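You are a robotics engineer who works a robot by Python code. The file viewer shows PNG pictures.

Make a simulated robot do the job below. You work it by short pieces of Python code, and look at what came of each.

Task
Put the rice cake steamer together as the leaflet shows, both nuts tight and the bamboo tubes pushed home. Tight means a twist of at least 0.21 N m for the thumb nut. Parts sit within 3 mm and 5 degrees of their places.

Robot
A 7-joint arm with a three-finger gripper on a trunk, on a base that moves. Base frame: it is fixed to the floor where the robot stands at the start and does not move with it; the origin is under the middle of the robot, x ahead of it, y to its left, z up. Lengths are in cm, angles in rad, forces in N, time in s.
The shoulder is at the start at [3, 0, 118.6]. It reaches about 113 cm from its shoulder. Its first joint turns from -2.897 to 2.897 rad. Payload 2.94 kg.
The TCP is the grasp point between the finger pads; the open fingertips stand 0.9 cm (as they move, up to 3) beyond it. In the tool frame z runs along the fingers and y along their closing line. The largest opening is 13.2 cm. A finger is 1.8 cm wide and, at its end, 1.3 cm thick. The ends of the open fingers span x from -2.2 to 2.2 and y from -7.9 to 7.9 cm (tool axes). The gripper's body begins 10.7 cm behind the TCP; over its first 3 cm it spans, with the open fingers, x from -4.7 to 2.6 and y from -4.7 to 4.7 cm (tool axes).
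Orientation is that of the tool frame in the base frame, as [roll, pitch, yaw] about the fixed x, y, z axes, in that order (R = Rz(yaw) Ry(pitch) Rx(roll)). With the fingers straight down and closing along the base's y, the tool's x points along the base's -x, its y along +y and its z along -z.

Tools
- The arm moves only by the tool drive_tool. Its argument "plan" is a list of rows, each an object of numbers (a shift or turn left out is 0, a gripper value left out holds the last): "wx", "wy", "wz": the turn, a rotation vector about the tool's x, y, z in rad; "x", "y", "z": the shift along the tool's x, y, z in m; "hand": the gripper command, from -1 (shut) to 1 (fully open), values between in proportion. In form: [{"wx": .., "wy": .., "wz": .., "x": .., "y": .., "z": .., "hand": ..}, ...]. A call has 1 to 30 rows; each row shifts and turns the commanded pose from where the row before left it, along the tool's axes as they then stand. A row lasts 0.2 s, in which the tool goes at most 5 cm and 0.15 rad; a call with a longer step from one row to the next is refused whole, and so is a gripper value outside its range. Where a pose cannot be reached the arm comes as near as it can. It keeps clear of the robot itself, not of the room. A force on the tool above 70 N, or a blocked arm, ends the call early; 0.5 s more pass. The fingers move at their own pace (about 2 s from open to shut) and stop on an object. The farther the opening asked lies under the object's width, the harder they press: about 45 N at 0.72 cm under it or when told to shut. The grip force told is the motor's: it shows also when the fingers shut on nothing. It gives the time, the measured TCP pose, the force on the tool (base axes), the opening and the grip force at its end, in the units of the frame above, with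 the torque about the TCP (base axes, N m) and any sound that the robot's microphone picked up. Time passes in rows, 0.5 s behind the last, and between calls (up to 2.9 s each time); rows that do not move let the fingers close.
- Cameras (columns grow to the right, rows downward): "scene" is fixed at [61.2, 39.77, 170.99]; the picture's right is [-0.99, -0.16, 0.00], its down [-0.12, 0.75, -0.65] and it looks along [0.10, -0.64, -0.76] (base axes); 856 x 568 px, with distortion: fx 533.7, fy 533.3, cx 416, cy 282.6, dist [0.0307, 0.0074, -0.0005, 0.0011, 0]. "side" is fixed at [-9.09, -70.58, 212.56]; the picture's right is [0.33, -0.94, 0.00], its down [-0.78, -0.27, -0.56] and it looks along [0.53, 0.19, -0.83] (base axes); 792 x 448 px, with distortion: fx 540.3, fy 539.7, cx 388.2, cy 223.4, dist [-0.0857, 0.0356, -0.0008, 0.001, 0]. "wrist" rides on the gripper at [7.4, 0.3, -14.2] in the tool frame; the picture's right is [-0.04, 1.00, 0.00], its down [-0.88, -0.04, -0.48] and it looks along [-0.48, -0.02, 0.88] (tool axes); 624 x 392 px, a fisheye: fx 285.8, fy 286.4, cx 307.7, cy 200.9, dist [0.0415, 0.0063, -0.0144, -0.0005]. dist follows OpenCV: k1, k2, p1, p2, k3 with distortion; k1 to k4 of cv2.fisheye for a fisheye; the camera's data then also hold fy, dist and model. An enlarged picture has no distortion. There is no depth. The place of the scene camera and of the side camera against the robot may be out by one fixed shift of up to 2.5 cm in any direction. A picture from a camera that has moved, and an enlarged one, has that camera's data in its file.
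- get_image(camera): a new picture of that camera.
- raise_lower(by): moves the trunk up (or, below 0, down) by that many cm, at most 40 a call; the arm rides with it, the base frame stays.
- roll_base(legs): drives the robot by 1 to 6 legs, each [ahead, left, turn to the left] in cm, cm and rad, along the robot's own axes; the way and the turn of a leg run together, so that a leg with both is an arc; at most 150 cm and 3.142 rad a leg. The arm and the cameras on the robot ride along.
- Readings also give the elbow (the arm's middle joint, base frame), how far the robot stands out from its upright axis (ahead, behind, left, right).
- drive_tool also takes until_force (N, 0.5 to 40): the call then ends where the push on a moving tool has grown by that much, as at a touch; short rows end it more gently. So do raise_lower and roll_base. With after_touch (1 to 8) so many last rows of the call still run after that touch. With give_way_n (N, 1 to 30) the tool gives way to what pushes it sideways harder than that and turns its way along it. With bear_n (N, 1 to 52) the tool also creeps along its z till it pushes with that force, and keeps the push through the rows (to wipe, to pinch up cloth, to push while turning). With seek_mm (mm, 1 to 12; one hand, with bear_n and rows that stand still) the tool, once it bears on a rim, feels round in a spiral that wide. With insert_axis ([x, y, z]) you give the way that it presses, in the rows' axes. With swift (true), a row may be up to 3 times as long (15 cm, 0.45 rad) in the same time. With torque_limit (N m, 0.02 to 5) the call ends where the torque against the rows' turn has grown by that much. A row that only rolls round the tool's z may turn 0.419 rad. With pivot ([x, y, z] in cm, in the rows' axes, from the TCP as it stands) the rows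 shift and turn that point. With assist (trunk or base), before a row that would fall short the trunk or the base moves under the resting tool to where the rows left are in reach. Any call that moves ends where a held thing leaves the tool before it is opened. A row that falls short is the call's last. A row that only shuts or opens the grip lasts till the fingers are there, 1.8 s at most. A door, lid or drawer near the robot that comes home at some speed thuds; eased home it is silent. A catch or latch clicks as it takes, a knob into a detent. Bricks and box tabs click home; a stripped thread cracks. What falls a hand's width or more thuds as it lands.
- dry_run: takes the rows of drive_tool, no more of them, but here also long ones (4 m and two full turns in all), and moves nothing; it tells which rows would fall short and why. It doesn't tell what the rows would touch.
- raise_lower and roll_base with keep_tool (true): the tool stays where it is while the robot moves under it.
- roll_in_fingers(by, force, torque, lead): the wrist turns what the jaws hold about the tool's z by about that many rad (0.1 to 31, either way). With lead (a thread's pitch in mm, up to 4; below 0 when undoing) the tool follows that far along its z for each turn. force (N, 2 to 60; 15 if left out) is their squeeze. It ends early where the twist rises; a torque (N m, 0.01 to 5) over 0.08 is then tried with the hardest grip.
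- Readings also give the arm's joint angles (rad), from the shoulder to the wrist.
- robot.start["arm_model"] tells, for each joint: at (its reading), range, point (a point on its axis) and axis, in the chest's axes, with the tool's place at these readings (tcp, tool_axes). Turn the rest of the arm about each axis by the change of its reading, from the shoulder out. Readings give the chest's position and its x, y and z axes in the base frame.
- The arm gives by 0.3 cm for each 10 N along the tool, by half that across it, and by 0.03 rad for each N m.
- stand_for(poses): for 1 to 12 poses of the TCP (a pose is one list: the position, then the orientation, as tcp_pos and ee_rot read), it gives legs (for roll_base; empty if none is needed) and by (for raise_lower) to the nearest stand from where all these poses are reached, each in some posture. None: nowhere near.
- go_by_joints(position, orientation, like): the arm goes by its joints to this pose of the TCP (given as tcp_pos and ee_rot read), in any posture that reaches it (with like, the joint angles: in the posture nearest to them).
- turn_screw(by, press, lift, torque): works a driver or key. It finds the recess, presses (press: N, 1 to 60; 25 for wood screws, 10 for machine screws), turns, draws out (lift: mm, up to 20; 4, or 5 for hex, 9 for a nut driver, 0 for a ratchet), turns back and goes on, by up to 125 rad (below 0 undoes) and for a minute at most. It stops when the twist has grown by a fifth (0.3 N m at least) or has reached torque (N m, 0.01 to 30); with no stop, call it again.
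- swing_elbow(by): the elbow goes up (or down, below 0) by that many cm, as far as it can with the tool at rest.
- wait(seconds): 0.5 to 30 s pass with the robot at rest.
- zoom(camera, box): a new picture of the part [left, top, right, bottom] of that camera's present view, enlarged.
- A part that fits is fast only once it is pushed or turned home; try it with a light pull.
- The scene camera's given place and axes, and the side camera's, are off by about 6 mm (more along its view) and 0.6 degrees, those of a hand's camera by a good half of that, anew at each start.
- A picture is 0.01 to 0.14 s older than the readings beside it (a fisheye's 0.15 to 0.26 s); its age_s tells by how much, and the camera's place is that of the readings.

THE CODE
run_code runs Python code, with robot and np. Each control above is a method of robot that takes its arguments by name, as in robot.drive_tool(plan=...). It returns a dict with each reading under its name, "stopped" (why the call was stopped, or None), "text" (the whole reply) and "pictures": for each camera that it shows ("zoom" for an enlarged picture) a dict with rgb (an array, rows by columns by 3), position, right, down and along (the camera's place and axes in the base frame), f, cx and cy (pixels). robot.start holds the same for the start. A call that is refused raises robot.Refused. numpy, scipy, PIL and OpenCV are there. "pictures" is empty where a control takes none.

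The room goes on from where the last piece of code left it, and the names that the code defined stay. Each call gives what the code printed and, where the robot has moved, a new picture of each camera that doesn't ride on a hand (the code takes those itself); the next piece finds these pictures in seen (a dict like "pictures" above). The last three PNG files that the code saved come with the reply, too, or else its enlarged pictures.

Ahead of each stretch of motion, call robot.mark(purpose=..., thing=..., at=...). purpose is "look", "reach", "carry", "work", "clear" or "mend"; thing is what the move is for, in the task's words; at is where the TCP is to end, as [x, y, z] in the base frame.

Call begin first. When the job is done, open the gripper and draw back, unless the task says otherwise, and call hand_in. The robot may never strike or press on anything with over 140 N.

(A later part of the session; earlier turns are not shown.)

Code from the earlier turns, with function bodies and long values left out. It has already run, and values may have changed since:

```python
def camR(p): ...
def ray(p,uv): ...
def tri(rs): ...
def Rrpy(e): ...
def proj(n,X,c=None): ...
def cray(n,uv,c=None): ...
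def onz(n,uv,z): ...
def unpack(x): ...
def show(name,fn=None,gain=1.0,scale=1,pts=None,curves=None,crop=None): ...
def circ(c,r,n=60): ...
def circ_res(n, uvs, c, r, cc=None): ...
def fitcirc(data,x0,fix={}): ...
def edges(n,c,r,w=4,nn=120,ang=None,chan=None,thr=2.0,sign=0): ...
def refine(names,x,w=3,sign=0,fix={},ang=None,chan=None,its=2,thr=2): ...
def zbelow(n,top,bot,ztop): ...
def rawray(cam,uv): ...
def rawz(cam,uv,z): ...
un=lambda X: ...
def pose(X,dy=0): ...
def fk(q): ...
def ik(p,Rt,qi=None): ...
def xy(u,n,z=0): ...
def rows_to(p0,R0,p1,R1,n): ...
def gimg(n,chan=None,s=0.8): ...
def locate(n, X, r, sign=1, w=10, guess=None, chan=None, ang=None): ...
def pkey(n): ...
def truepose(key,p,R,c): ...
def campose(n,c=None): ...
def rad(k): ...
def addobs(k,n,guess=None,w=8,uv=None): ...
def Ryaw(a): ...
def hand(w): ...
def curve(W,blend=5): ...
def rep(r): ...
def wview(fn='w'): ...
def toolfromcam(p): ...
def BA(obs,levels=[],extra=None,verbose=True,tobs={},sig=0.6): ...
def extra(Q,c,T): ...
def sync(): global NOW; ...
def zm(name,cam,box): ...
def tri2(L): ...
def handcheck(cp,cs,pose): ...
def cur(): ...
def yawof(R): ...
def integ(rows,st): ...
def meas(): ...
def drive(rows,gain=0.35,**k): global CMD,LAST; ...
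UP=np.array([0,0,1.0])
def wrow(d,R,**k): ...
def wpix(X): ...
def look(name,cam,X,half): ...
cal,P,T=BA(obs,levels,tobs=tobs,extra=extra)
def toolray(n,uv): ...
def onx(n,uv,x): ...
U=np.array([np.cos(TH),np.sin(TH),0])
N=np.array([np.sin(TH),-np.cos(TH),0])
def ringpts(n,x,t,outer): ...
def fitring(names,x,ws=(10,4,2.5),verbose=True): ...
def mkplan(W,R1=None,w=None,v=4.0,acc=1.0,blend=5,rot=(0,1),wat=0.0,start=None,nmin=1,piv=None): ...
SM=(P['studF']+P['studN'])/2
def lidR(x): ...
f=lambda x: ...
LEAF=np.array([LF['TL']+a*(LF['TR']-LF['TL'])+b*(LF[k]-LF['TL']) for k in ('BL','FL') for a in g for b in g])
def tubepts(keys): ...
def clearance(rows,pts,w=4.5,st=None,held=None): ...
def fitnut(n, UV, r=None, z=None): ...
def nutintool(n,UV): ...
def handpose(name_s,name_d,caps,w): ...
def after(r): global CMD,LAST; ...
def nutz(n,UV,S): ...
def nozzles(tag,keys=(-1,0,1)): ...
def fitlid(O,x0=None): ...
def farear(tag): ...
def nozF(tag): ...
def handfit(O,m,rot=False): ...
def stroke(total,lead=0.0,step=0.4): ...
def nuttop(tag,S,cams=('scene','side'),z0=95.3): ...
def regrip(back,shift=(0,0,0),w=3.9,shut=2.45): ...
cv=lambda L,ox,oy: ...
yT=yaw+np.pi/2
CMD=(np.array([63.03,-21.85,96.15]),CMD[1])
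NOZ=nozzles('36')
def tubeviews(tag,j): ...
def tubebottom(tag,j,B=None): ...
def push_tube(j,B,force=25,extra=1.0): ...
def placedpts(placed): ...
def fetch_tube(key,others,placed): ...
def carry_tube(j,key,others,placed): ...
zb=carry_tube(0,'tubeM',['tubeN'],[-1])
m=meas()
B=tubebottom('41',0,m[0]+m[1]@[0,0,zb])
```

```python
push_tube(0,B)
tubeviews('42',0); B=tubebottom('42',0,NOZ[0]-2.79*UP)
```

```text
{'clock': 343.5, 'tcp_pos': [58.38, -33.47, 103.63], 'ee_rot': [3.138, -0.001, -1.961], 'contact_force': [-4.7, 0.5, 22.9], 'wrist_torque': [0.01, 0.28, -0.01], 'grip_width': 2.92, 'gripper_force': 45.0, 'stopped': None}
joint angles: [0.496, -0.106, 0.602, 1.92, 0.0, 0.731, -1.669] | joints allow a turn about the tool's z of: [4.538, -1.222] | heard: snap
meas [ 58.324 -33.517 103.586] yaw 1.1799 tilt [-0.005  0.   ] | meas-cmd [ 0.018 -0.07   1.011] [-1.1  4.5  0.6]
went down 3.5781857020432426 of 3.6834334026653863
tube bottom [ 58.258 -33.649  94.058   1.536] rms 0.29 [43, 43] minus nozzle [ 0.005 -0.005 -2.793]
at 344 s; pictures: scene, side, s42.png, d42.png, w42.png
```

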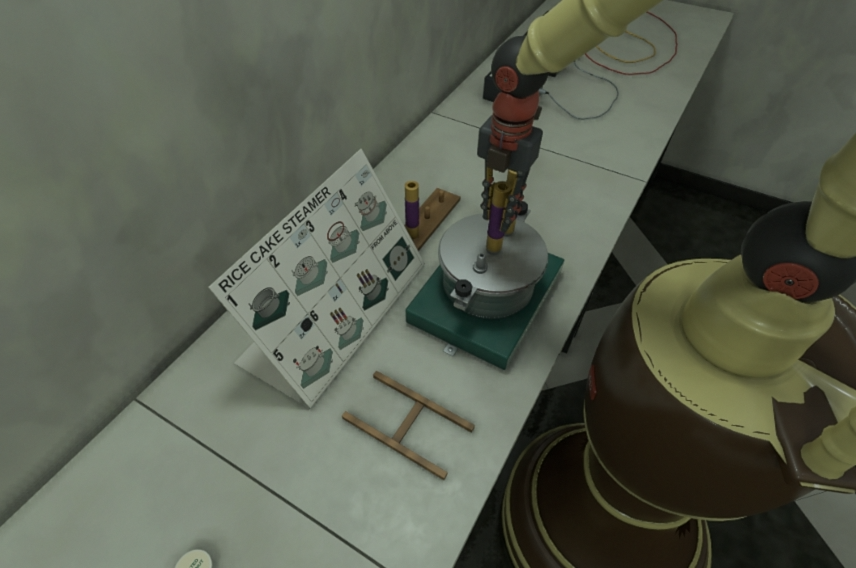

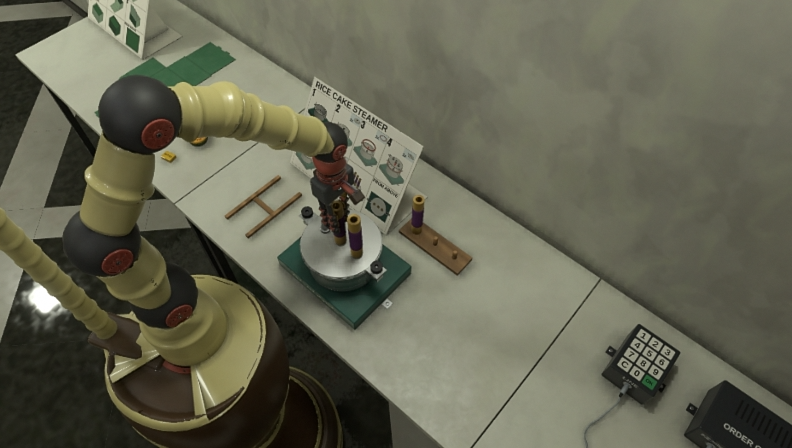

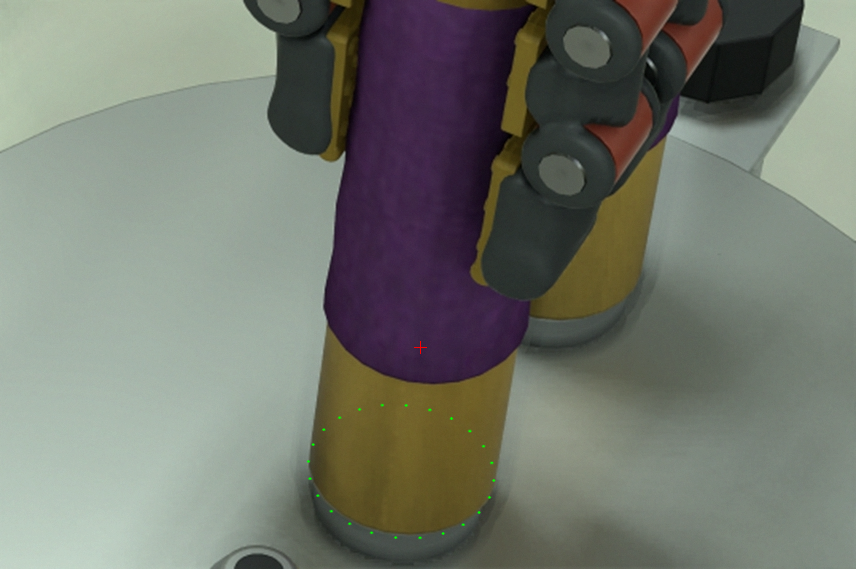

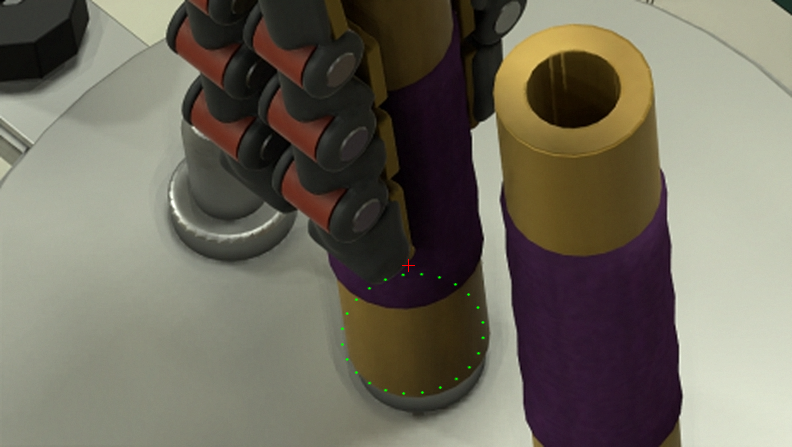

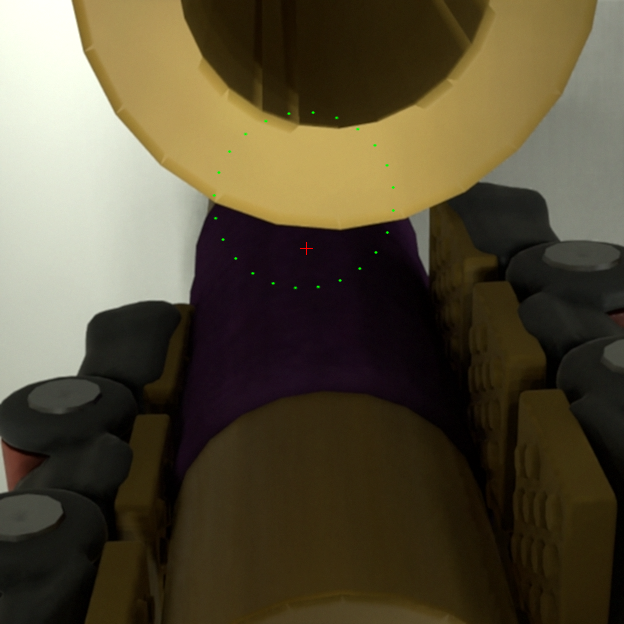

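```python
robot.mark(purpose='work',thing='bamboo tube',at=[58.3,-33.55,103.6])
r=drive([wrow([-0.02,0,0.27],CMD[1])]*3+[{'x':0.0}]*3)
look('s43','scene',NOZ[0]+1.5*UP,36); look('d43','side',NOZ[0]+1.5*UP,33); B2=tubebottom('43',0,B)
assert abs(B2[2]-B[2])<0.03 and abs(r['contact_force'][2])<10
m=meas(); CMD=(m[0]+np.array([0,0,-0.03*r['contact_force'][2]]),CMD[1])
rel=fetch_tube('tubeN',[],[-1,0])
```

```text
{'clock': 344.8, 'tcp_pos': [58.37, -33.47, 103.63], 'ee_rot': [3.14, -0.003, -1.961], 'contact_force': [1.9, -3.0, 3.1], 'wrist_torque': [-0.1, 0.11, -0.04], 'grip_width': 2.92, 'gripper_force': 45.3, 'stopped': None}
mean force: [0.05, -2.72, 2.84] | joint angles: [0.496, -0.117, 0.602, 1.929, -0.002, 0.726, -1.667] | joints allow a turn about the tool's z of: [4.538, -1.222]
meas [ 58.314 -33.516 103.589] yaw 1.18 tilt [-0.004 -0.002] | meas-cmd [ 0.05   0.001 -0.807] [-1.9 -1.3  0.1]
tube bottom [ 58.258 -33.649  94.061   1.538] rms 0.29 [43, 43] minus nozzle [ 0.005 -0.006 -2.79 ]
tube check [0.002 0.007 0.   ] 3.9044022163214707
{'clock': 346.2, 'tcp_pos': [58.26, -33.42, 103.61], 'ee_rot': [3.138, -0.003, -1.961], 'contact_force': [0.8, 1.1, 0.7], 'wrist_torque': [-0.01, -0.03, -0.02], 'grip_width': 4.71, 'gripper_force': 0.0, 'stopped': None}
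mean force: [0.55, -0.49, -0.6] | joint angles: [0.496, -0.117, 0.6, 1.929, 0.0, 0.73, -1.669] | joints allow a turn about the tool's z of: [4.538, -1.222]
meas [ 58.295 -33.437 103.599] yaw 1.1795 tilt [-0.005 -0.   ] | meas-cmd [-0.019  0.079  0.104] [ 0.2  0.6 -0.4]
17 [[-8.7, 66.7, 104.1], [-8.7, 66.7, 105.5], [-8.7, 66.7, 107.8], [-8.7, 66.7, 111.0], [-9.1, 68.1, 114.3], [-10.3, 71.9, 113.5], [-11.5, 75.7, 112.5], [-12.6, 79.5, 111.4], [-13.8, 83.3, 110.2], [-14.8, 86.6, 108.0], [-15.5, 88.9, 104.7], [-15.8, 89.7, 100.7], [-15.8, 89.8, 96.6], [-15.8, 89.8, 93.4], [-15.8, 89.8, 91.1], [-15.8, 89.8, 89.7], [-15.8, 89.8, 89.2]]
[(1.1, 16, 1)]
Traceback (most recent call last):
  File "code90", line 7, in <module>
    rel=fetch_tube('tubeN',[],[-1,0])
  File "code87", line 17, in fetch_tube
    print(cs); assert min(c[0] for c in cs)>1.2
                      ^^^^^^^^^^^^^^^^^^^^^^^^^
AssertionError
at 346 s; pictures: scene, side, 447_zoom.png, 448_zoom.png, 449_zoom.png
```

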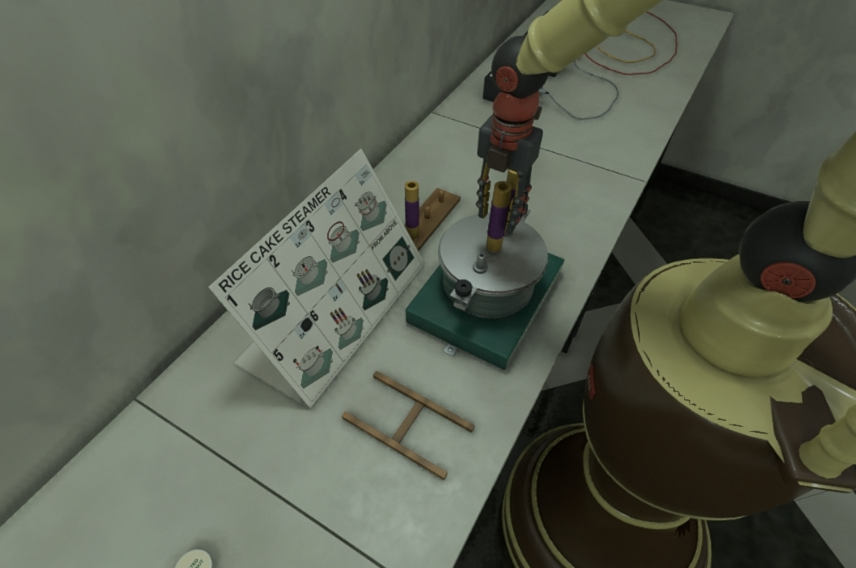

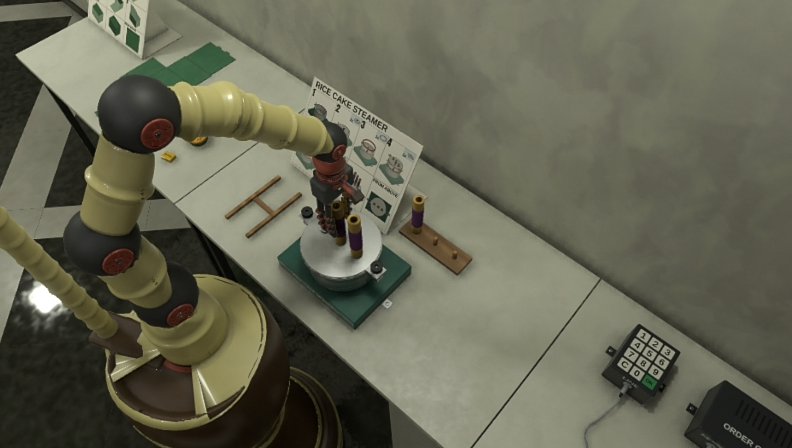

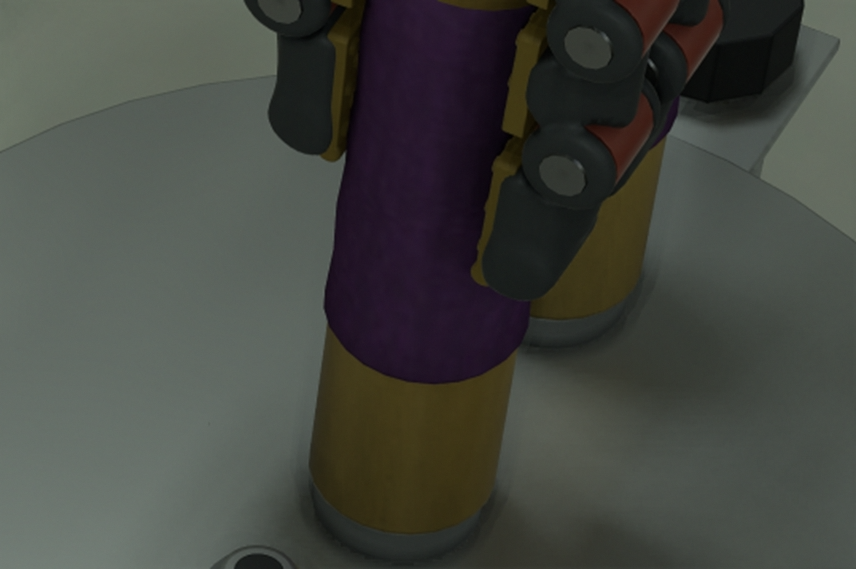

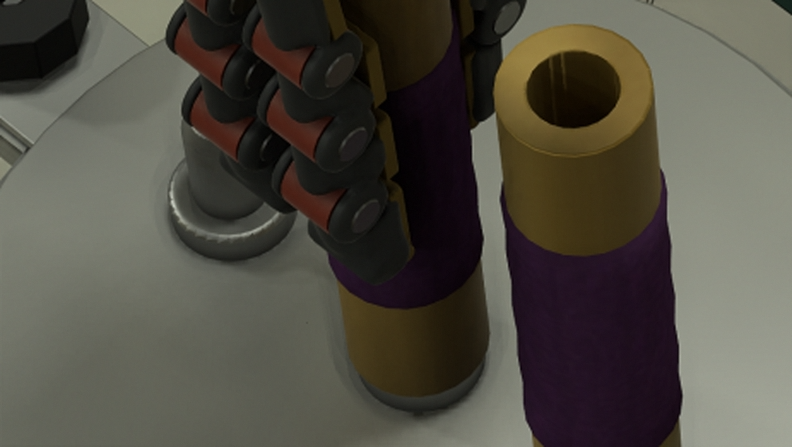

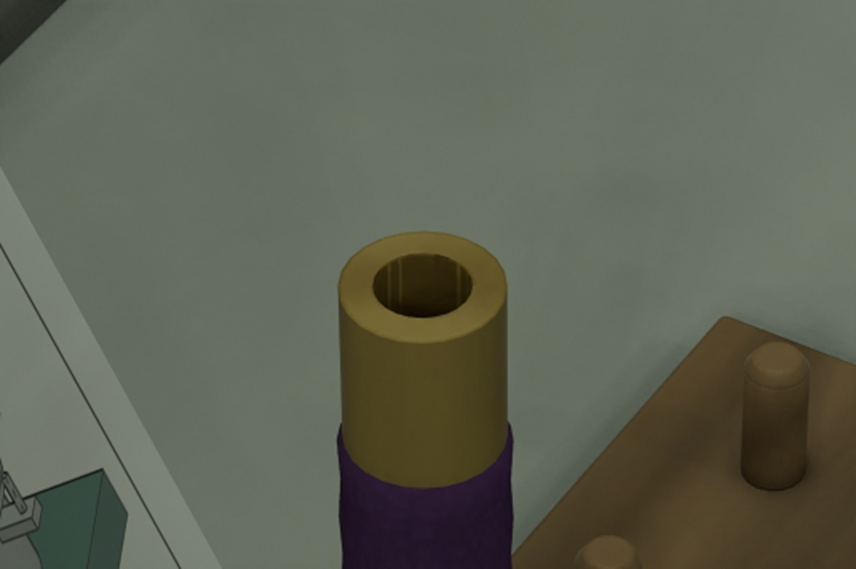

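```python
def clearance(rows,pts,w=4.5,st=None,held=None):
    boxes=[((-2.4,-w/2-2.3,-11),(2.4,w/2+2.3,2.6)),((-2.7,-4.8,-19),(2.7,4.8,-10.5)),((-5.5,-5.5,-33),(5.5,5.5,-18.5)),((2.7,-2,-19),(11,2.6,-13)),((-4.8,-2.4,-19),(-2.6,2.4,-10.5))]+([held] if held else [])
    st=st or cur(); best=(99,)
    for i in range(len(rows)):
        for fr in (0.5,1):
            p,R=integ(rows[:i]+[{k:v*fr for k,v in rows[i].items()}],st); q=(pts-p)@R
            for j,(lo,hi) in enumerate(boxes):
                d=np.linalg.norm(np.maximum(0,np.maximum(np.array(lo)-q,q-np.array(hi))),axis=1).min()
                if d<best[0]: best=(round(float(d),1),i,j)
    return best
# check the rear box's width against the scene picture
m=meas(); look('s44','scene',m[0]+14*UP,60)
show('s44',gain=1.7,pts=[m[0]+m[1]@[-4.8,y,z] for y in (-2.4,2.4) for z in (-10.5,-19)])
X=P['tubeN']; p0=CMD[0]; tgt=np.array([X[0],X[1]+0.03,89.5])
rows=mkplan([[p0[0],p0[1],115.0],xy(un(X)[0]-0.2,un(X)[1],108.5),tgt],Ryaw(yT),v=4.2,acc=0.9,blend=[3,9])
print(clearance(rows,LEAF,w=4.7),[un(p).round(1).tolist() for p in mkplan.last])
```

```text
(2.7, 16, 4) [[-8.7, 66.7, 104.1], [-8.7, 66.7, 105.5], [-8.7, 66.7, 107.8], [-8.7, 66.7, 110.9], [-9.1, 68.0, 114.3], [-10.3, 71.8, 113.6], [-11.5, 75.6, 112.5], [-12.7, 79.4, 111.4], [-13.9, 83.1, 110.3], [-14.9, 86.5, 108.2], [-15.6, 88.8, 104.9], [-15.9, 89.7, 100.9], [-15.9, 89.8, 96.9], [-15.8, 89.8, 93.7], [-15.8, 89.8, 91.4], [-15.8, 89.8, 90.0], [-15.8, 89.8, 89.5]]
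at 346 s; pictures: s44.png
```

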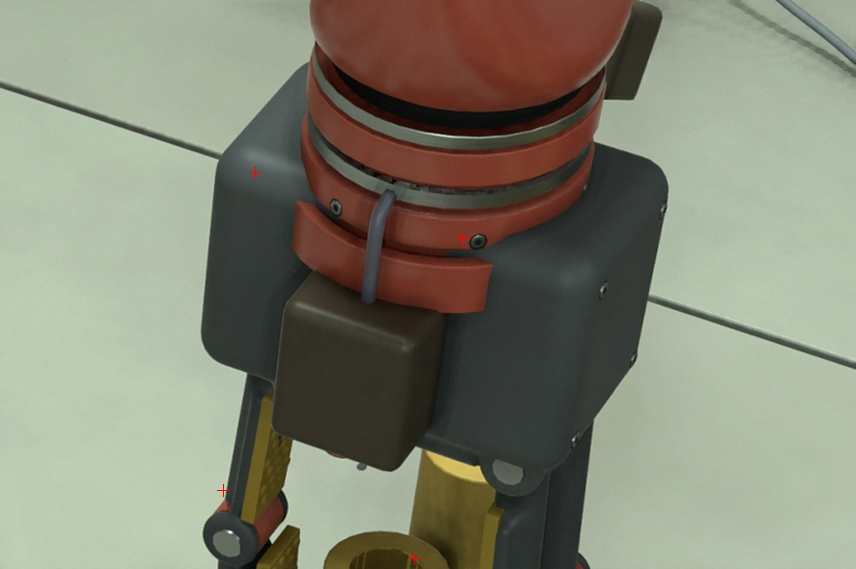

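```python
robot.mark(purpose='reach',thing='bamboo tube',at=tgt.round(2).tolist())
drive(rows)
look('wt','wrist',X,110); uv,s=locate('wt',X,0.9,1,25); rel=onz('wt',uv,X[2])-NOW[0]; print('tube from TCP',rel,s); show('wt',gain=1.4,pts=[NOW[0]+rel])
look('s45','scene',SM+7*UP,110); show('s45',gain=1.6)
```

```text
{'clock': 350.1, 'tcp_pos': [76.94, -48.69, 89.53], 'ee_rot': [-3.137, 0.005, -1.961], 'contact_force': [0.8, -0.5, 0.5], 'wrist_torque': [0.0, -0.01, 0.02], 'grip_width': 4.71, 'gripper_force': 0.1, 'stopped': None}
joint angles: [0.569, 0.579, 0.517, 1.286, 0.009, 0.752, -1.749] | joints allow a turn about the tool's z of: [4.712, -1.222]
meas [ 76.901 -48.734  89.499] yaw 1.1803 tilt [0.004 0.003] | meas-cmd [-0.036  0.112 -0.001] [ 2.9 -4.3  1.2]
tube from TCP [-0.011 -0.004  5.238] 2.4606493613942724
at 350 s; pictures: scene, side, wt.png, s45.png
```

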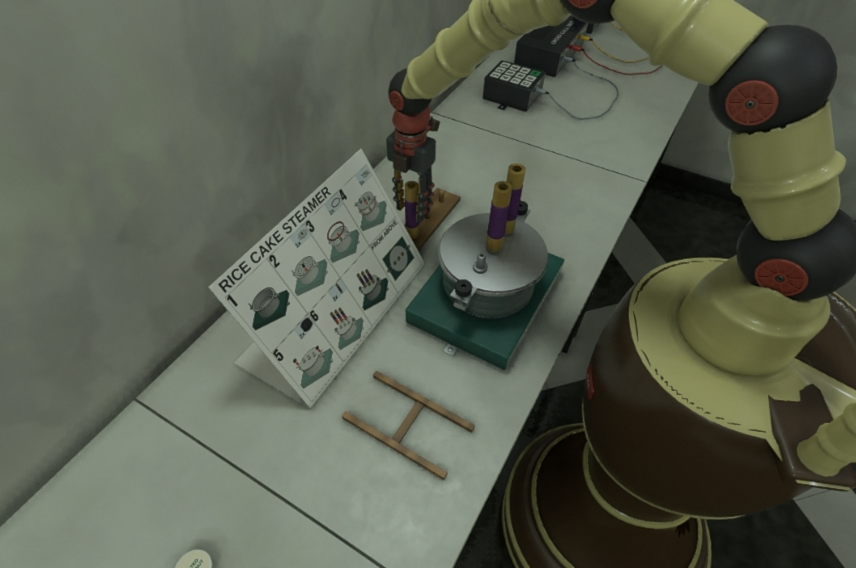

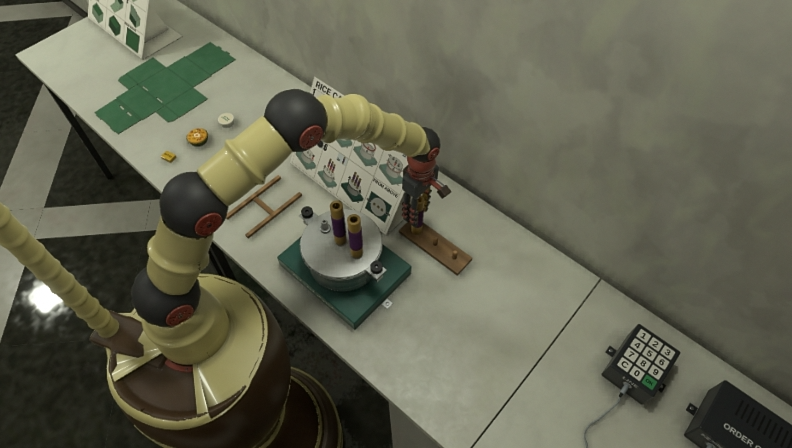

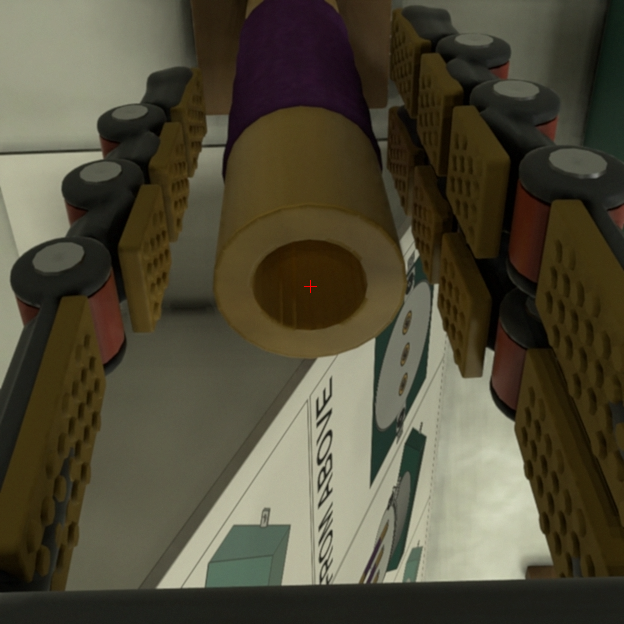

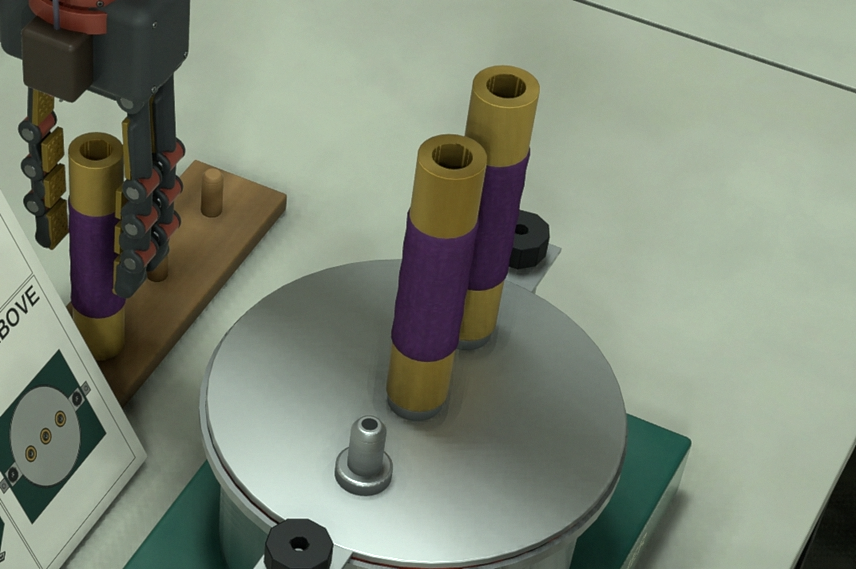

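```python
zb=carry_tube(1,'tubeN',[],[-1,0])
tubeviews('46',1); m=meas(); B=tubebottom('46',1,m[0]+m[1]@[0,0,zb])
```

```text
{'clock': 351.8, 'tcp_pos': [76.86, -48.71, 89.44], 'ee_rot': [-3.141, 0.006, -1.962], 'contact_force': [-0.5, 1.2, -0.2], 'wrist_torque': [0.01, -0.04, 0.01], 'grip_width': 2.92, 'gripper_force': 44.8, 'stopped': None}
mean force: [0.07, 0.0, 0.03] | joint angles: [0.569, 0.581, 0.517, 1.286, 0.01, 0.752, -1.749] | joints allow a turn about the tool's z of: [4.712, -1.222]
meas [ 76.893 -48.732  89.414] yaw 1.1792 tilt [0.003 0.004] | meas-cmd [-0.032  0.075 -0.086] [ 3.1 -1.3 -0.3]
tube end below TCP 9.70791243023902
17 [[-15.7, 89.7, 89.9], [-15.7, 89.7, 91.1], [-15.7, 89.7, 93.1], [-15.7, 89.7, 95.9], [-15.7, 89.7, 99.3], [-15.7, 89.7, 103.1], [-15.2, 89.2, 106.8], [-13.2, 87.0, 109.0], [-10.6, 84.2, 109.3], [-8.0, 81.4, 109.3], [-5.5, 78.6, 109.3], [-3.5, 75.4, 109.3], [-2.9, 72.0, 109.2], [-3.0, 69.2, 109.2], [-3.0, 67.3, 108.9], [-3.1, 66.7, 107.9], [-3.1, 66.7, 107.4]]
[(2.8, 0, 4), (1.8, 16, 0)]
{'clock': 356.4, 'tcp_pos': [60.41, -28.21, 107.37], 'ee_rot': [-3.141, 0.006, -1.962], 'contact_force': [-0.1, 0.9, -0.6], 'wrist_torque': [-0.03, 0.03, 0.04], 'grip_width': 2.92, 'gripper_force': 45.0, 'stopped': None}
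joint angles: [0.367, -0.161, 0.562, 1.929, 0.009, 0.808, -1.546] | joints allow a turn about the tool's z of: [4.538, -1.396]
meas [ 60.412 -28.232 107.278] yaw 1.1801 tilt [0.001 0.005] | meas-cmd [-0.079  0.075 -0.13 ] [ 5.  -0.7  1. ]
tube bottom [ 60.37  -28.422  97.642   1.534] rms 0.27 [43, 43] minus nozzle [-0.12  -0.115  0.793]
at 356 s; pictures: scene, side, s46.png, d46.png, w46.png
```

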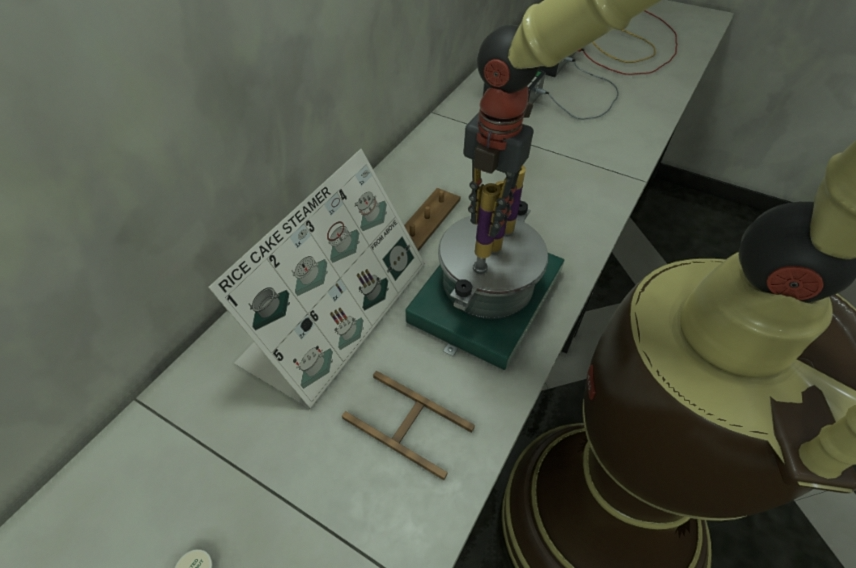

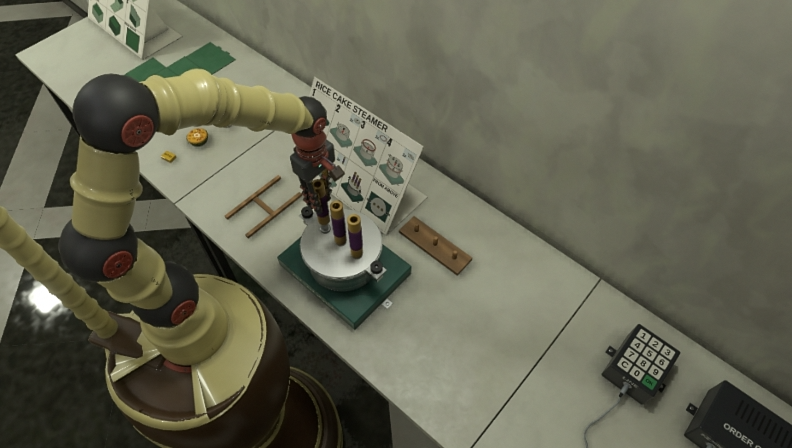

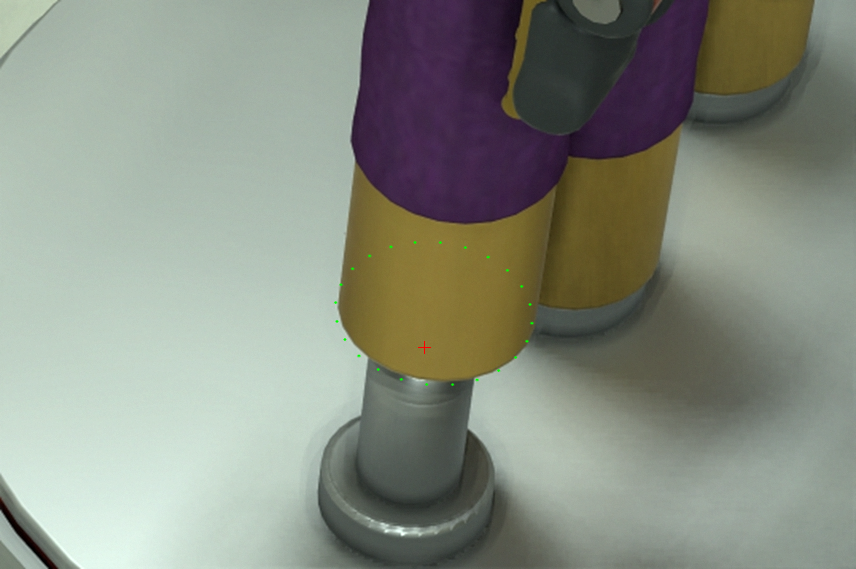

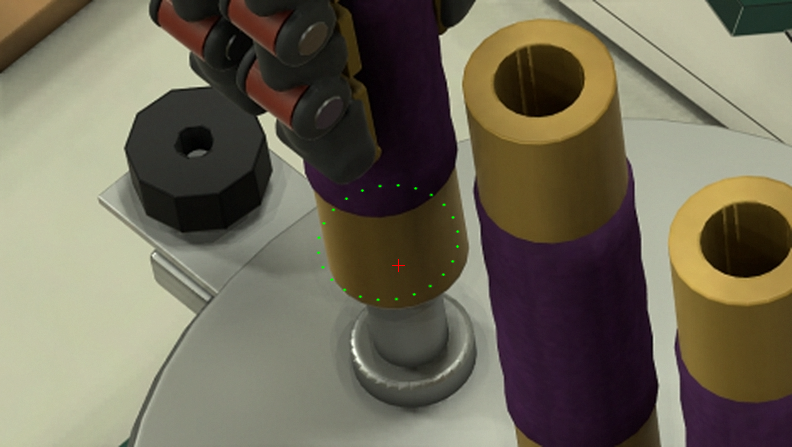

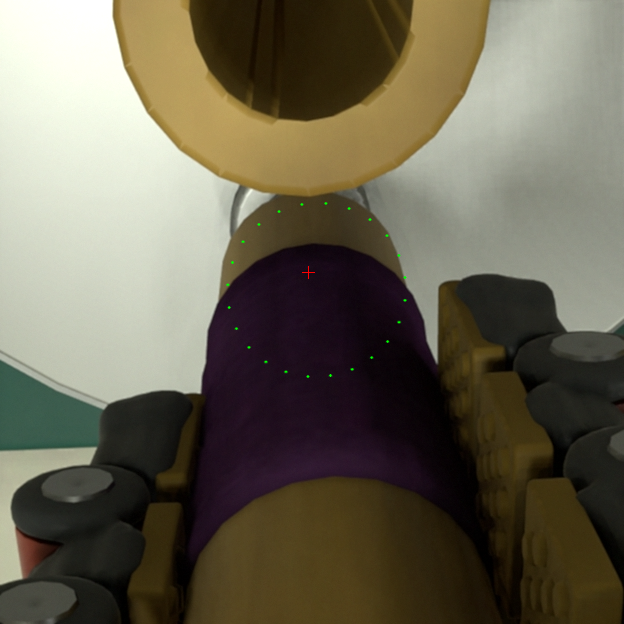

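```python
push_tube(1,B,force=22,extra=1.3)
tubeviews('47',1); B=tubebottom('47',1,NOZ[1]-2.79*UP)
```

```text
{'clock': 360.5, 'tcp_pos': [60.45, -28.08, 103.7], 'ee_rot': [-3.139, -0.003, -1.965], 'contact_force': [-3.2, 2.4, 2.5], 'wrist_torque': [0.0, -0.05, -0.12], 'grip_width': 2.92, 'gripper_force': 44.4, 'stopped': "stopped in row 18: the force on the tool changed by as much as was asked; the commanded pose now lies on the row's line, as far along as the tool got"}
joint angles: [0.358, -0.122, 0.606, 1.93, -0.003, 0.723, -1.527] | joints allow a turn about the tool's z of: [4.538, -1.396] | heard: snap
meas [ 60.489 -28.138 103.628] yaw 1.1771 tilt [ 0.001 -0.003] | meas-cmd [-0.076  0.045  1.365] [-4.9 -0.9 -2.3]
went down 3.6505628149242284 of 3.6627755359270537
tube bottom [ 60.501 -28.291  94.07    1.533] rms 0.25 [43, 43] minus nozzle [ 0.011  0.015 -2.779]
at 361 s; pictures: scene, side, s47.png, d47.png, w47.png
```

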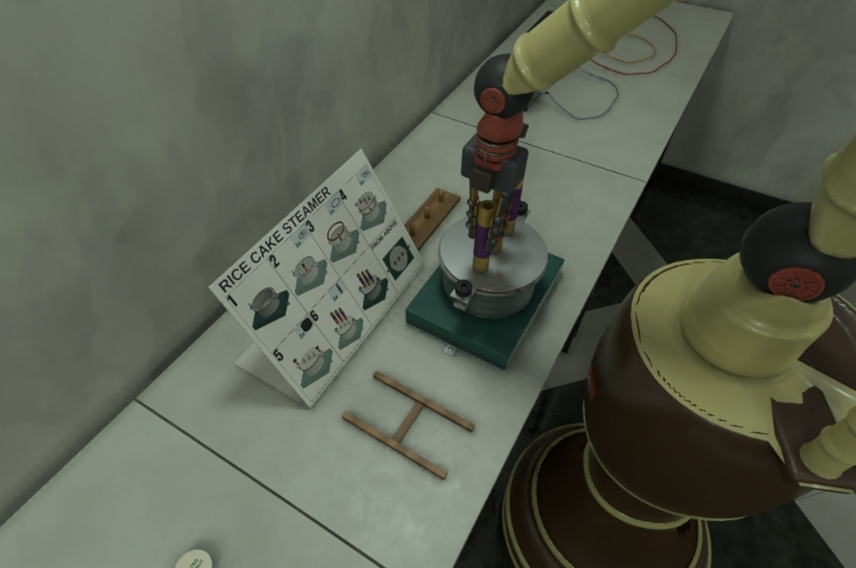

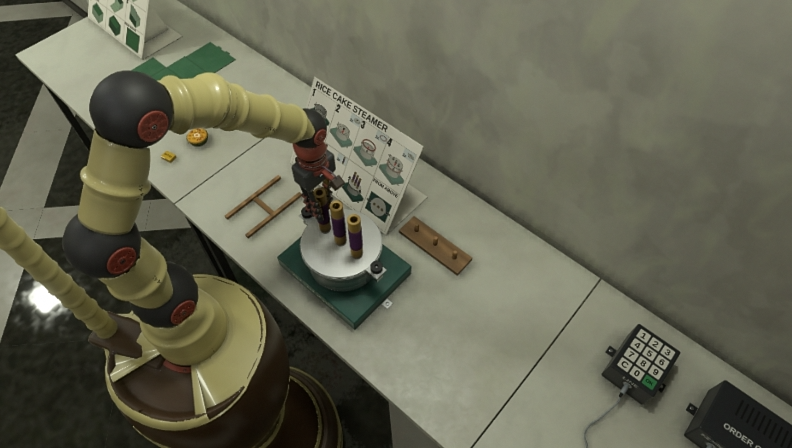

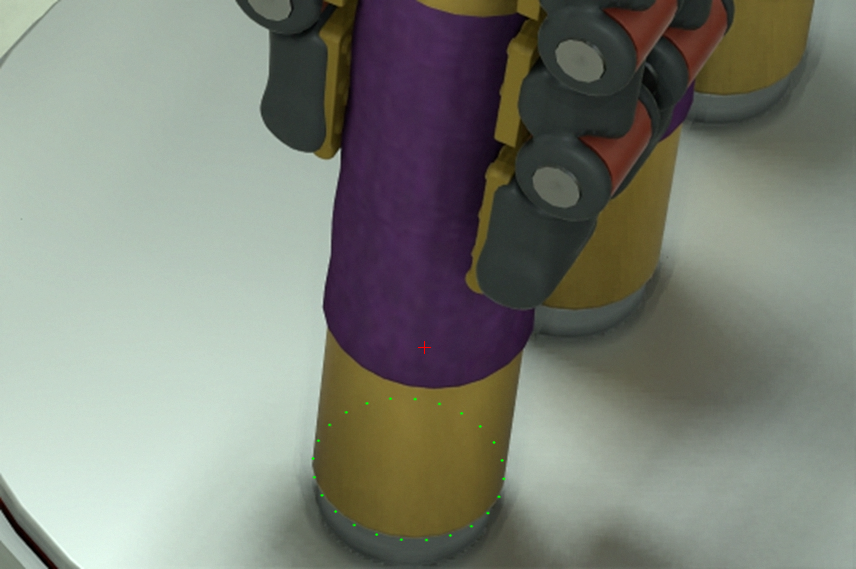

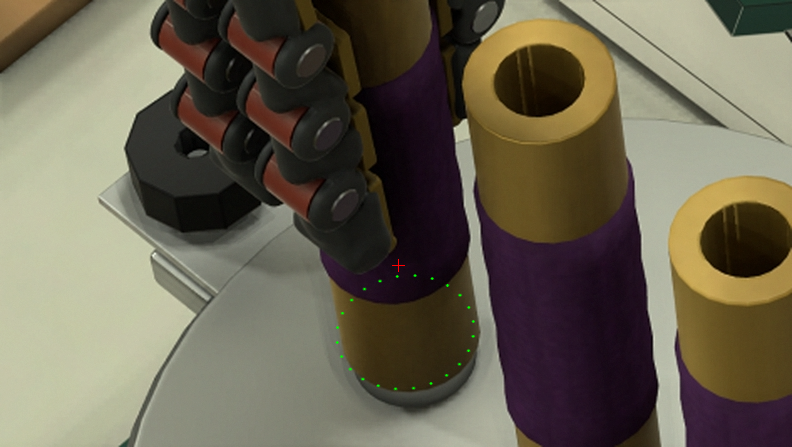

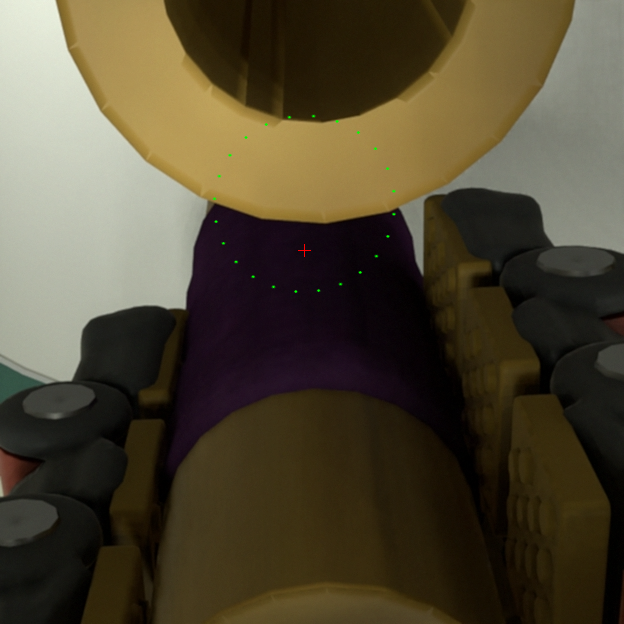

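```python
robot.mark(purpose='work',thing='bamboo tube',at=[60.5,-28.15,103.7])
r=drive([wrow([0,0,0.1],CMD[1])]*2+[{'x':0.0}]*3)
look('s48','scene',NOZ[1]+1.5*UP,36); look('d48','side',NOZ[1]+1.5*UP,33); B2=tubebottom('48',1,B)
assert abs(B2[2]-B[2])<0.03
end=xy(8,60,120)
robot.mark(purpose='clear',thing='bamboo tube',at=end.round(1).tolist())
drive([{'hand':hand(4.7)}])
p0=CMD[0]
rows=mkplan([[p0[0],p0[1],116.0],end],Ryaw(yT),w=13.2,wat=0.5,v=3.5,acc=0.9,blend=2.5)
print([un(p).round(1).tolist() for p in mkplan.last])
drive(rows)
look('s49','scene',SM+5*UP,125); show('s49',gain=1.6)
look('d49','side',SM+5*UP,85); show('d49',gain=1.3)
for j in (-1,0,1):
    X=NOZ[j]+12.25*UP; L=[]
    for cam,h in (('scene',36),('side',33)):
        n='fin'+cam; look(n,cam,X,h); uv,s=locate(n,X,0.9,1,25); L.append((n,uv)); print(cam,round(s,1),end=' ')
    Q,e=tri2(L); print('tube',j,'top minus nozzle',Q-NOZ[j],e,'lean deg',round(np.degrees(np.linalg.norm((Q-NOZ[j])[:2])/15),2))
```

```text
{'clock': 361.6, 'tcp_pos': [60.44, -28.08, 103.7], 'ee_rot': [-3.137, -0.003, -1.965], 'contact_force': [-1.1, 1.4, -5.0], 'wrist_torque': [-0.03, -0.03, -0.15], 'grip_width': 2.92, 'gripper_force': 44.7, 'stopped': None}
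mean force: [-0.44, 0.97, -3.96] | joint angles: [0.358, -0.127, 0.606, 1.936, -0.003, 0.721, -1.527] | joints allow a turn about the tool's z of: [4.538, -1.396]
meas [ 60.483 -28.138 103.628] yaw 1.1772 tilt [ 0.002 -0.004] | meas-cmd [-0.006 -0.    -0.199] [-0.4 -1.2  0.1]
tube bottom [ 60.501 -28.293  94.074   1.535] rms 0.25 [43, 43] minus nozzle [ 0.011  0.014 -2.775]
{'clock': 363.4, 'tcp_pos': [60.46, -28.1, 103.66], 'ee_rot': [-3.139, -0.003, -1.965], 'contact_force': [-0.2, 0.4, 0.5], 'wrist_torque': [0.05, -0.01, -0.02], 'grip_width': 4.7, 'gripper_force': 0.5, 'stopped': None}
mean force: [-0.34, 0.13, -0.41] | joint angles: [0.358, -0.126, 0.606, 1.934, -0.003, 0.721, -1.525] | joints allow a turn about the tool's z of: [4.538, -1.396]
meas [ 60.497 -28.159 103.592] yaw 1.1771 tilt [ 0.001 -0.003] | meas-cmd [ 0.01  -0.021 -0.166] [ 0.1  0.5 -0. ]
[[-2.9, 66.7, 104.2], [-2.9, 66.7, 105.6], [-2.9, 66.7, 107.9], [-2.9, 66.7, 111.1], [-2.8, 66.6, 114.5], [-0.8, 65.4, 116.8], [2.0, 63.7, 117.8], [4.6, 62.1, 118.7], [6.4, 61.0, 119.4], [7.6, 60.3, 119.8], [8.0, 60.0, 120.0]]
{'clock': 366.6, 'tcp_pos': [58.42, -15.43, 119.97], 'ee_rot': [-3.139, 0.002, -1.96], 'contact_force': [0.4, -0.5, -0.1], 'wrist_torque': [0.05, 0.02, -0.01], 'grip_width': 13.21, 'gripper_force': 0.0, 'stopped': None}
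joint angles: [0.061, -0.339, 0.415, 1.957, 0.002, 1.103, -1.239] | joints allow a turn about the tool's z of: [4.189, -1.745]
meas [ 58.369 -15.5   119.954] yaw 1.1817 tilt [0.002 0.001] | meas-cmd [-0.14   0.014 -0.046] [ 0.9 -1.7  2.7]
scene 4.2 side 4.9 tube -1 top minus nozzle [-0.009  0.002 12.21 ] [0. 0.] lean deg 0.03
scene 4.1 side 4.9 tube 0 top minus nozzle [-0.002 -0.004 12.22 ] [0. 0.] lean deg 0.02
scene 4.0 side 4.7 tube 1 top minus nozzle [-0.004  0.001 12.214] [0. 0.] lean deg 0.02
at 367 s; pictures: scene, side, s49.png, d49.png
```

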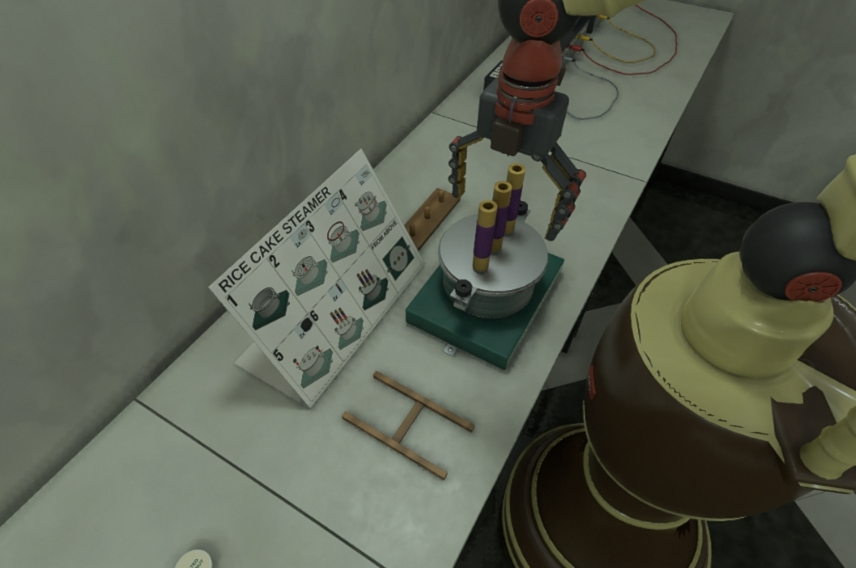

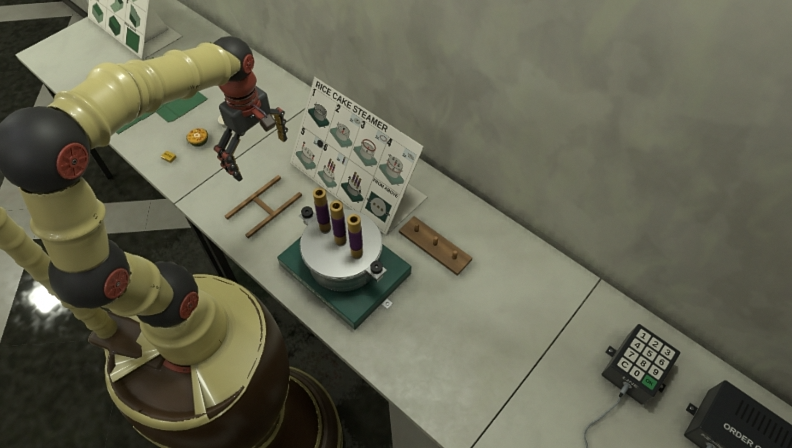

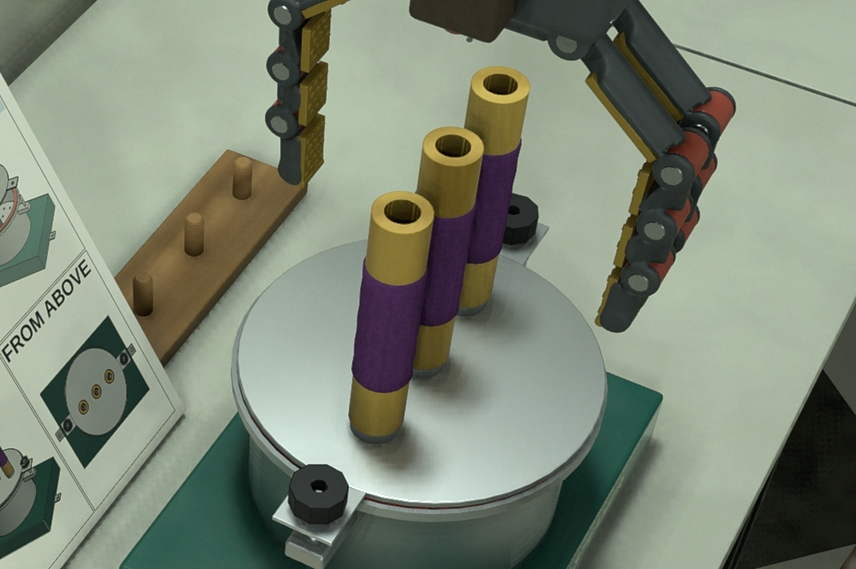

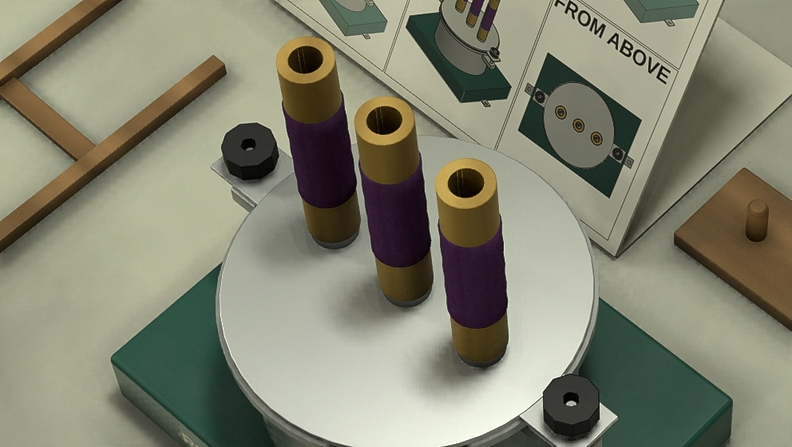

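Request:
hand_in()

```text
Handed in.
```

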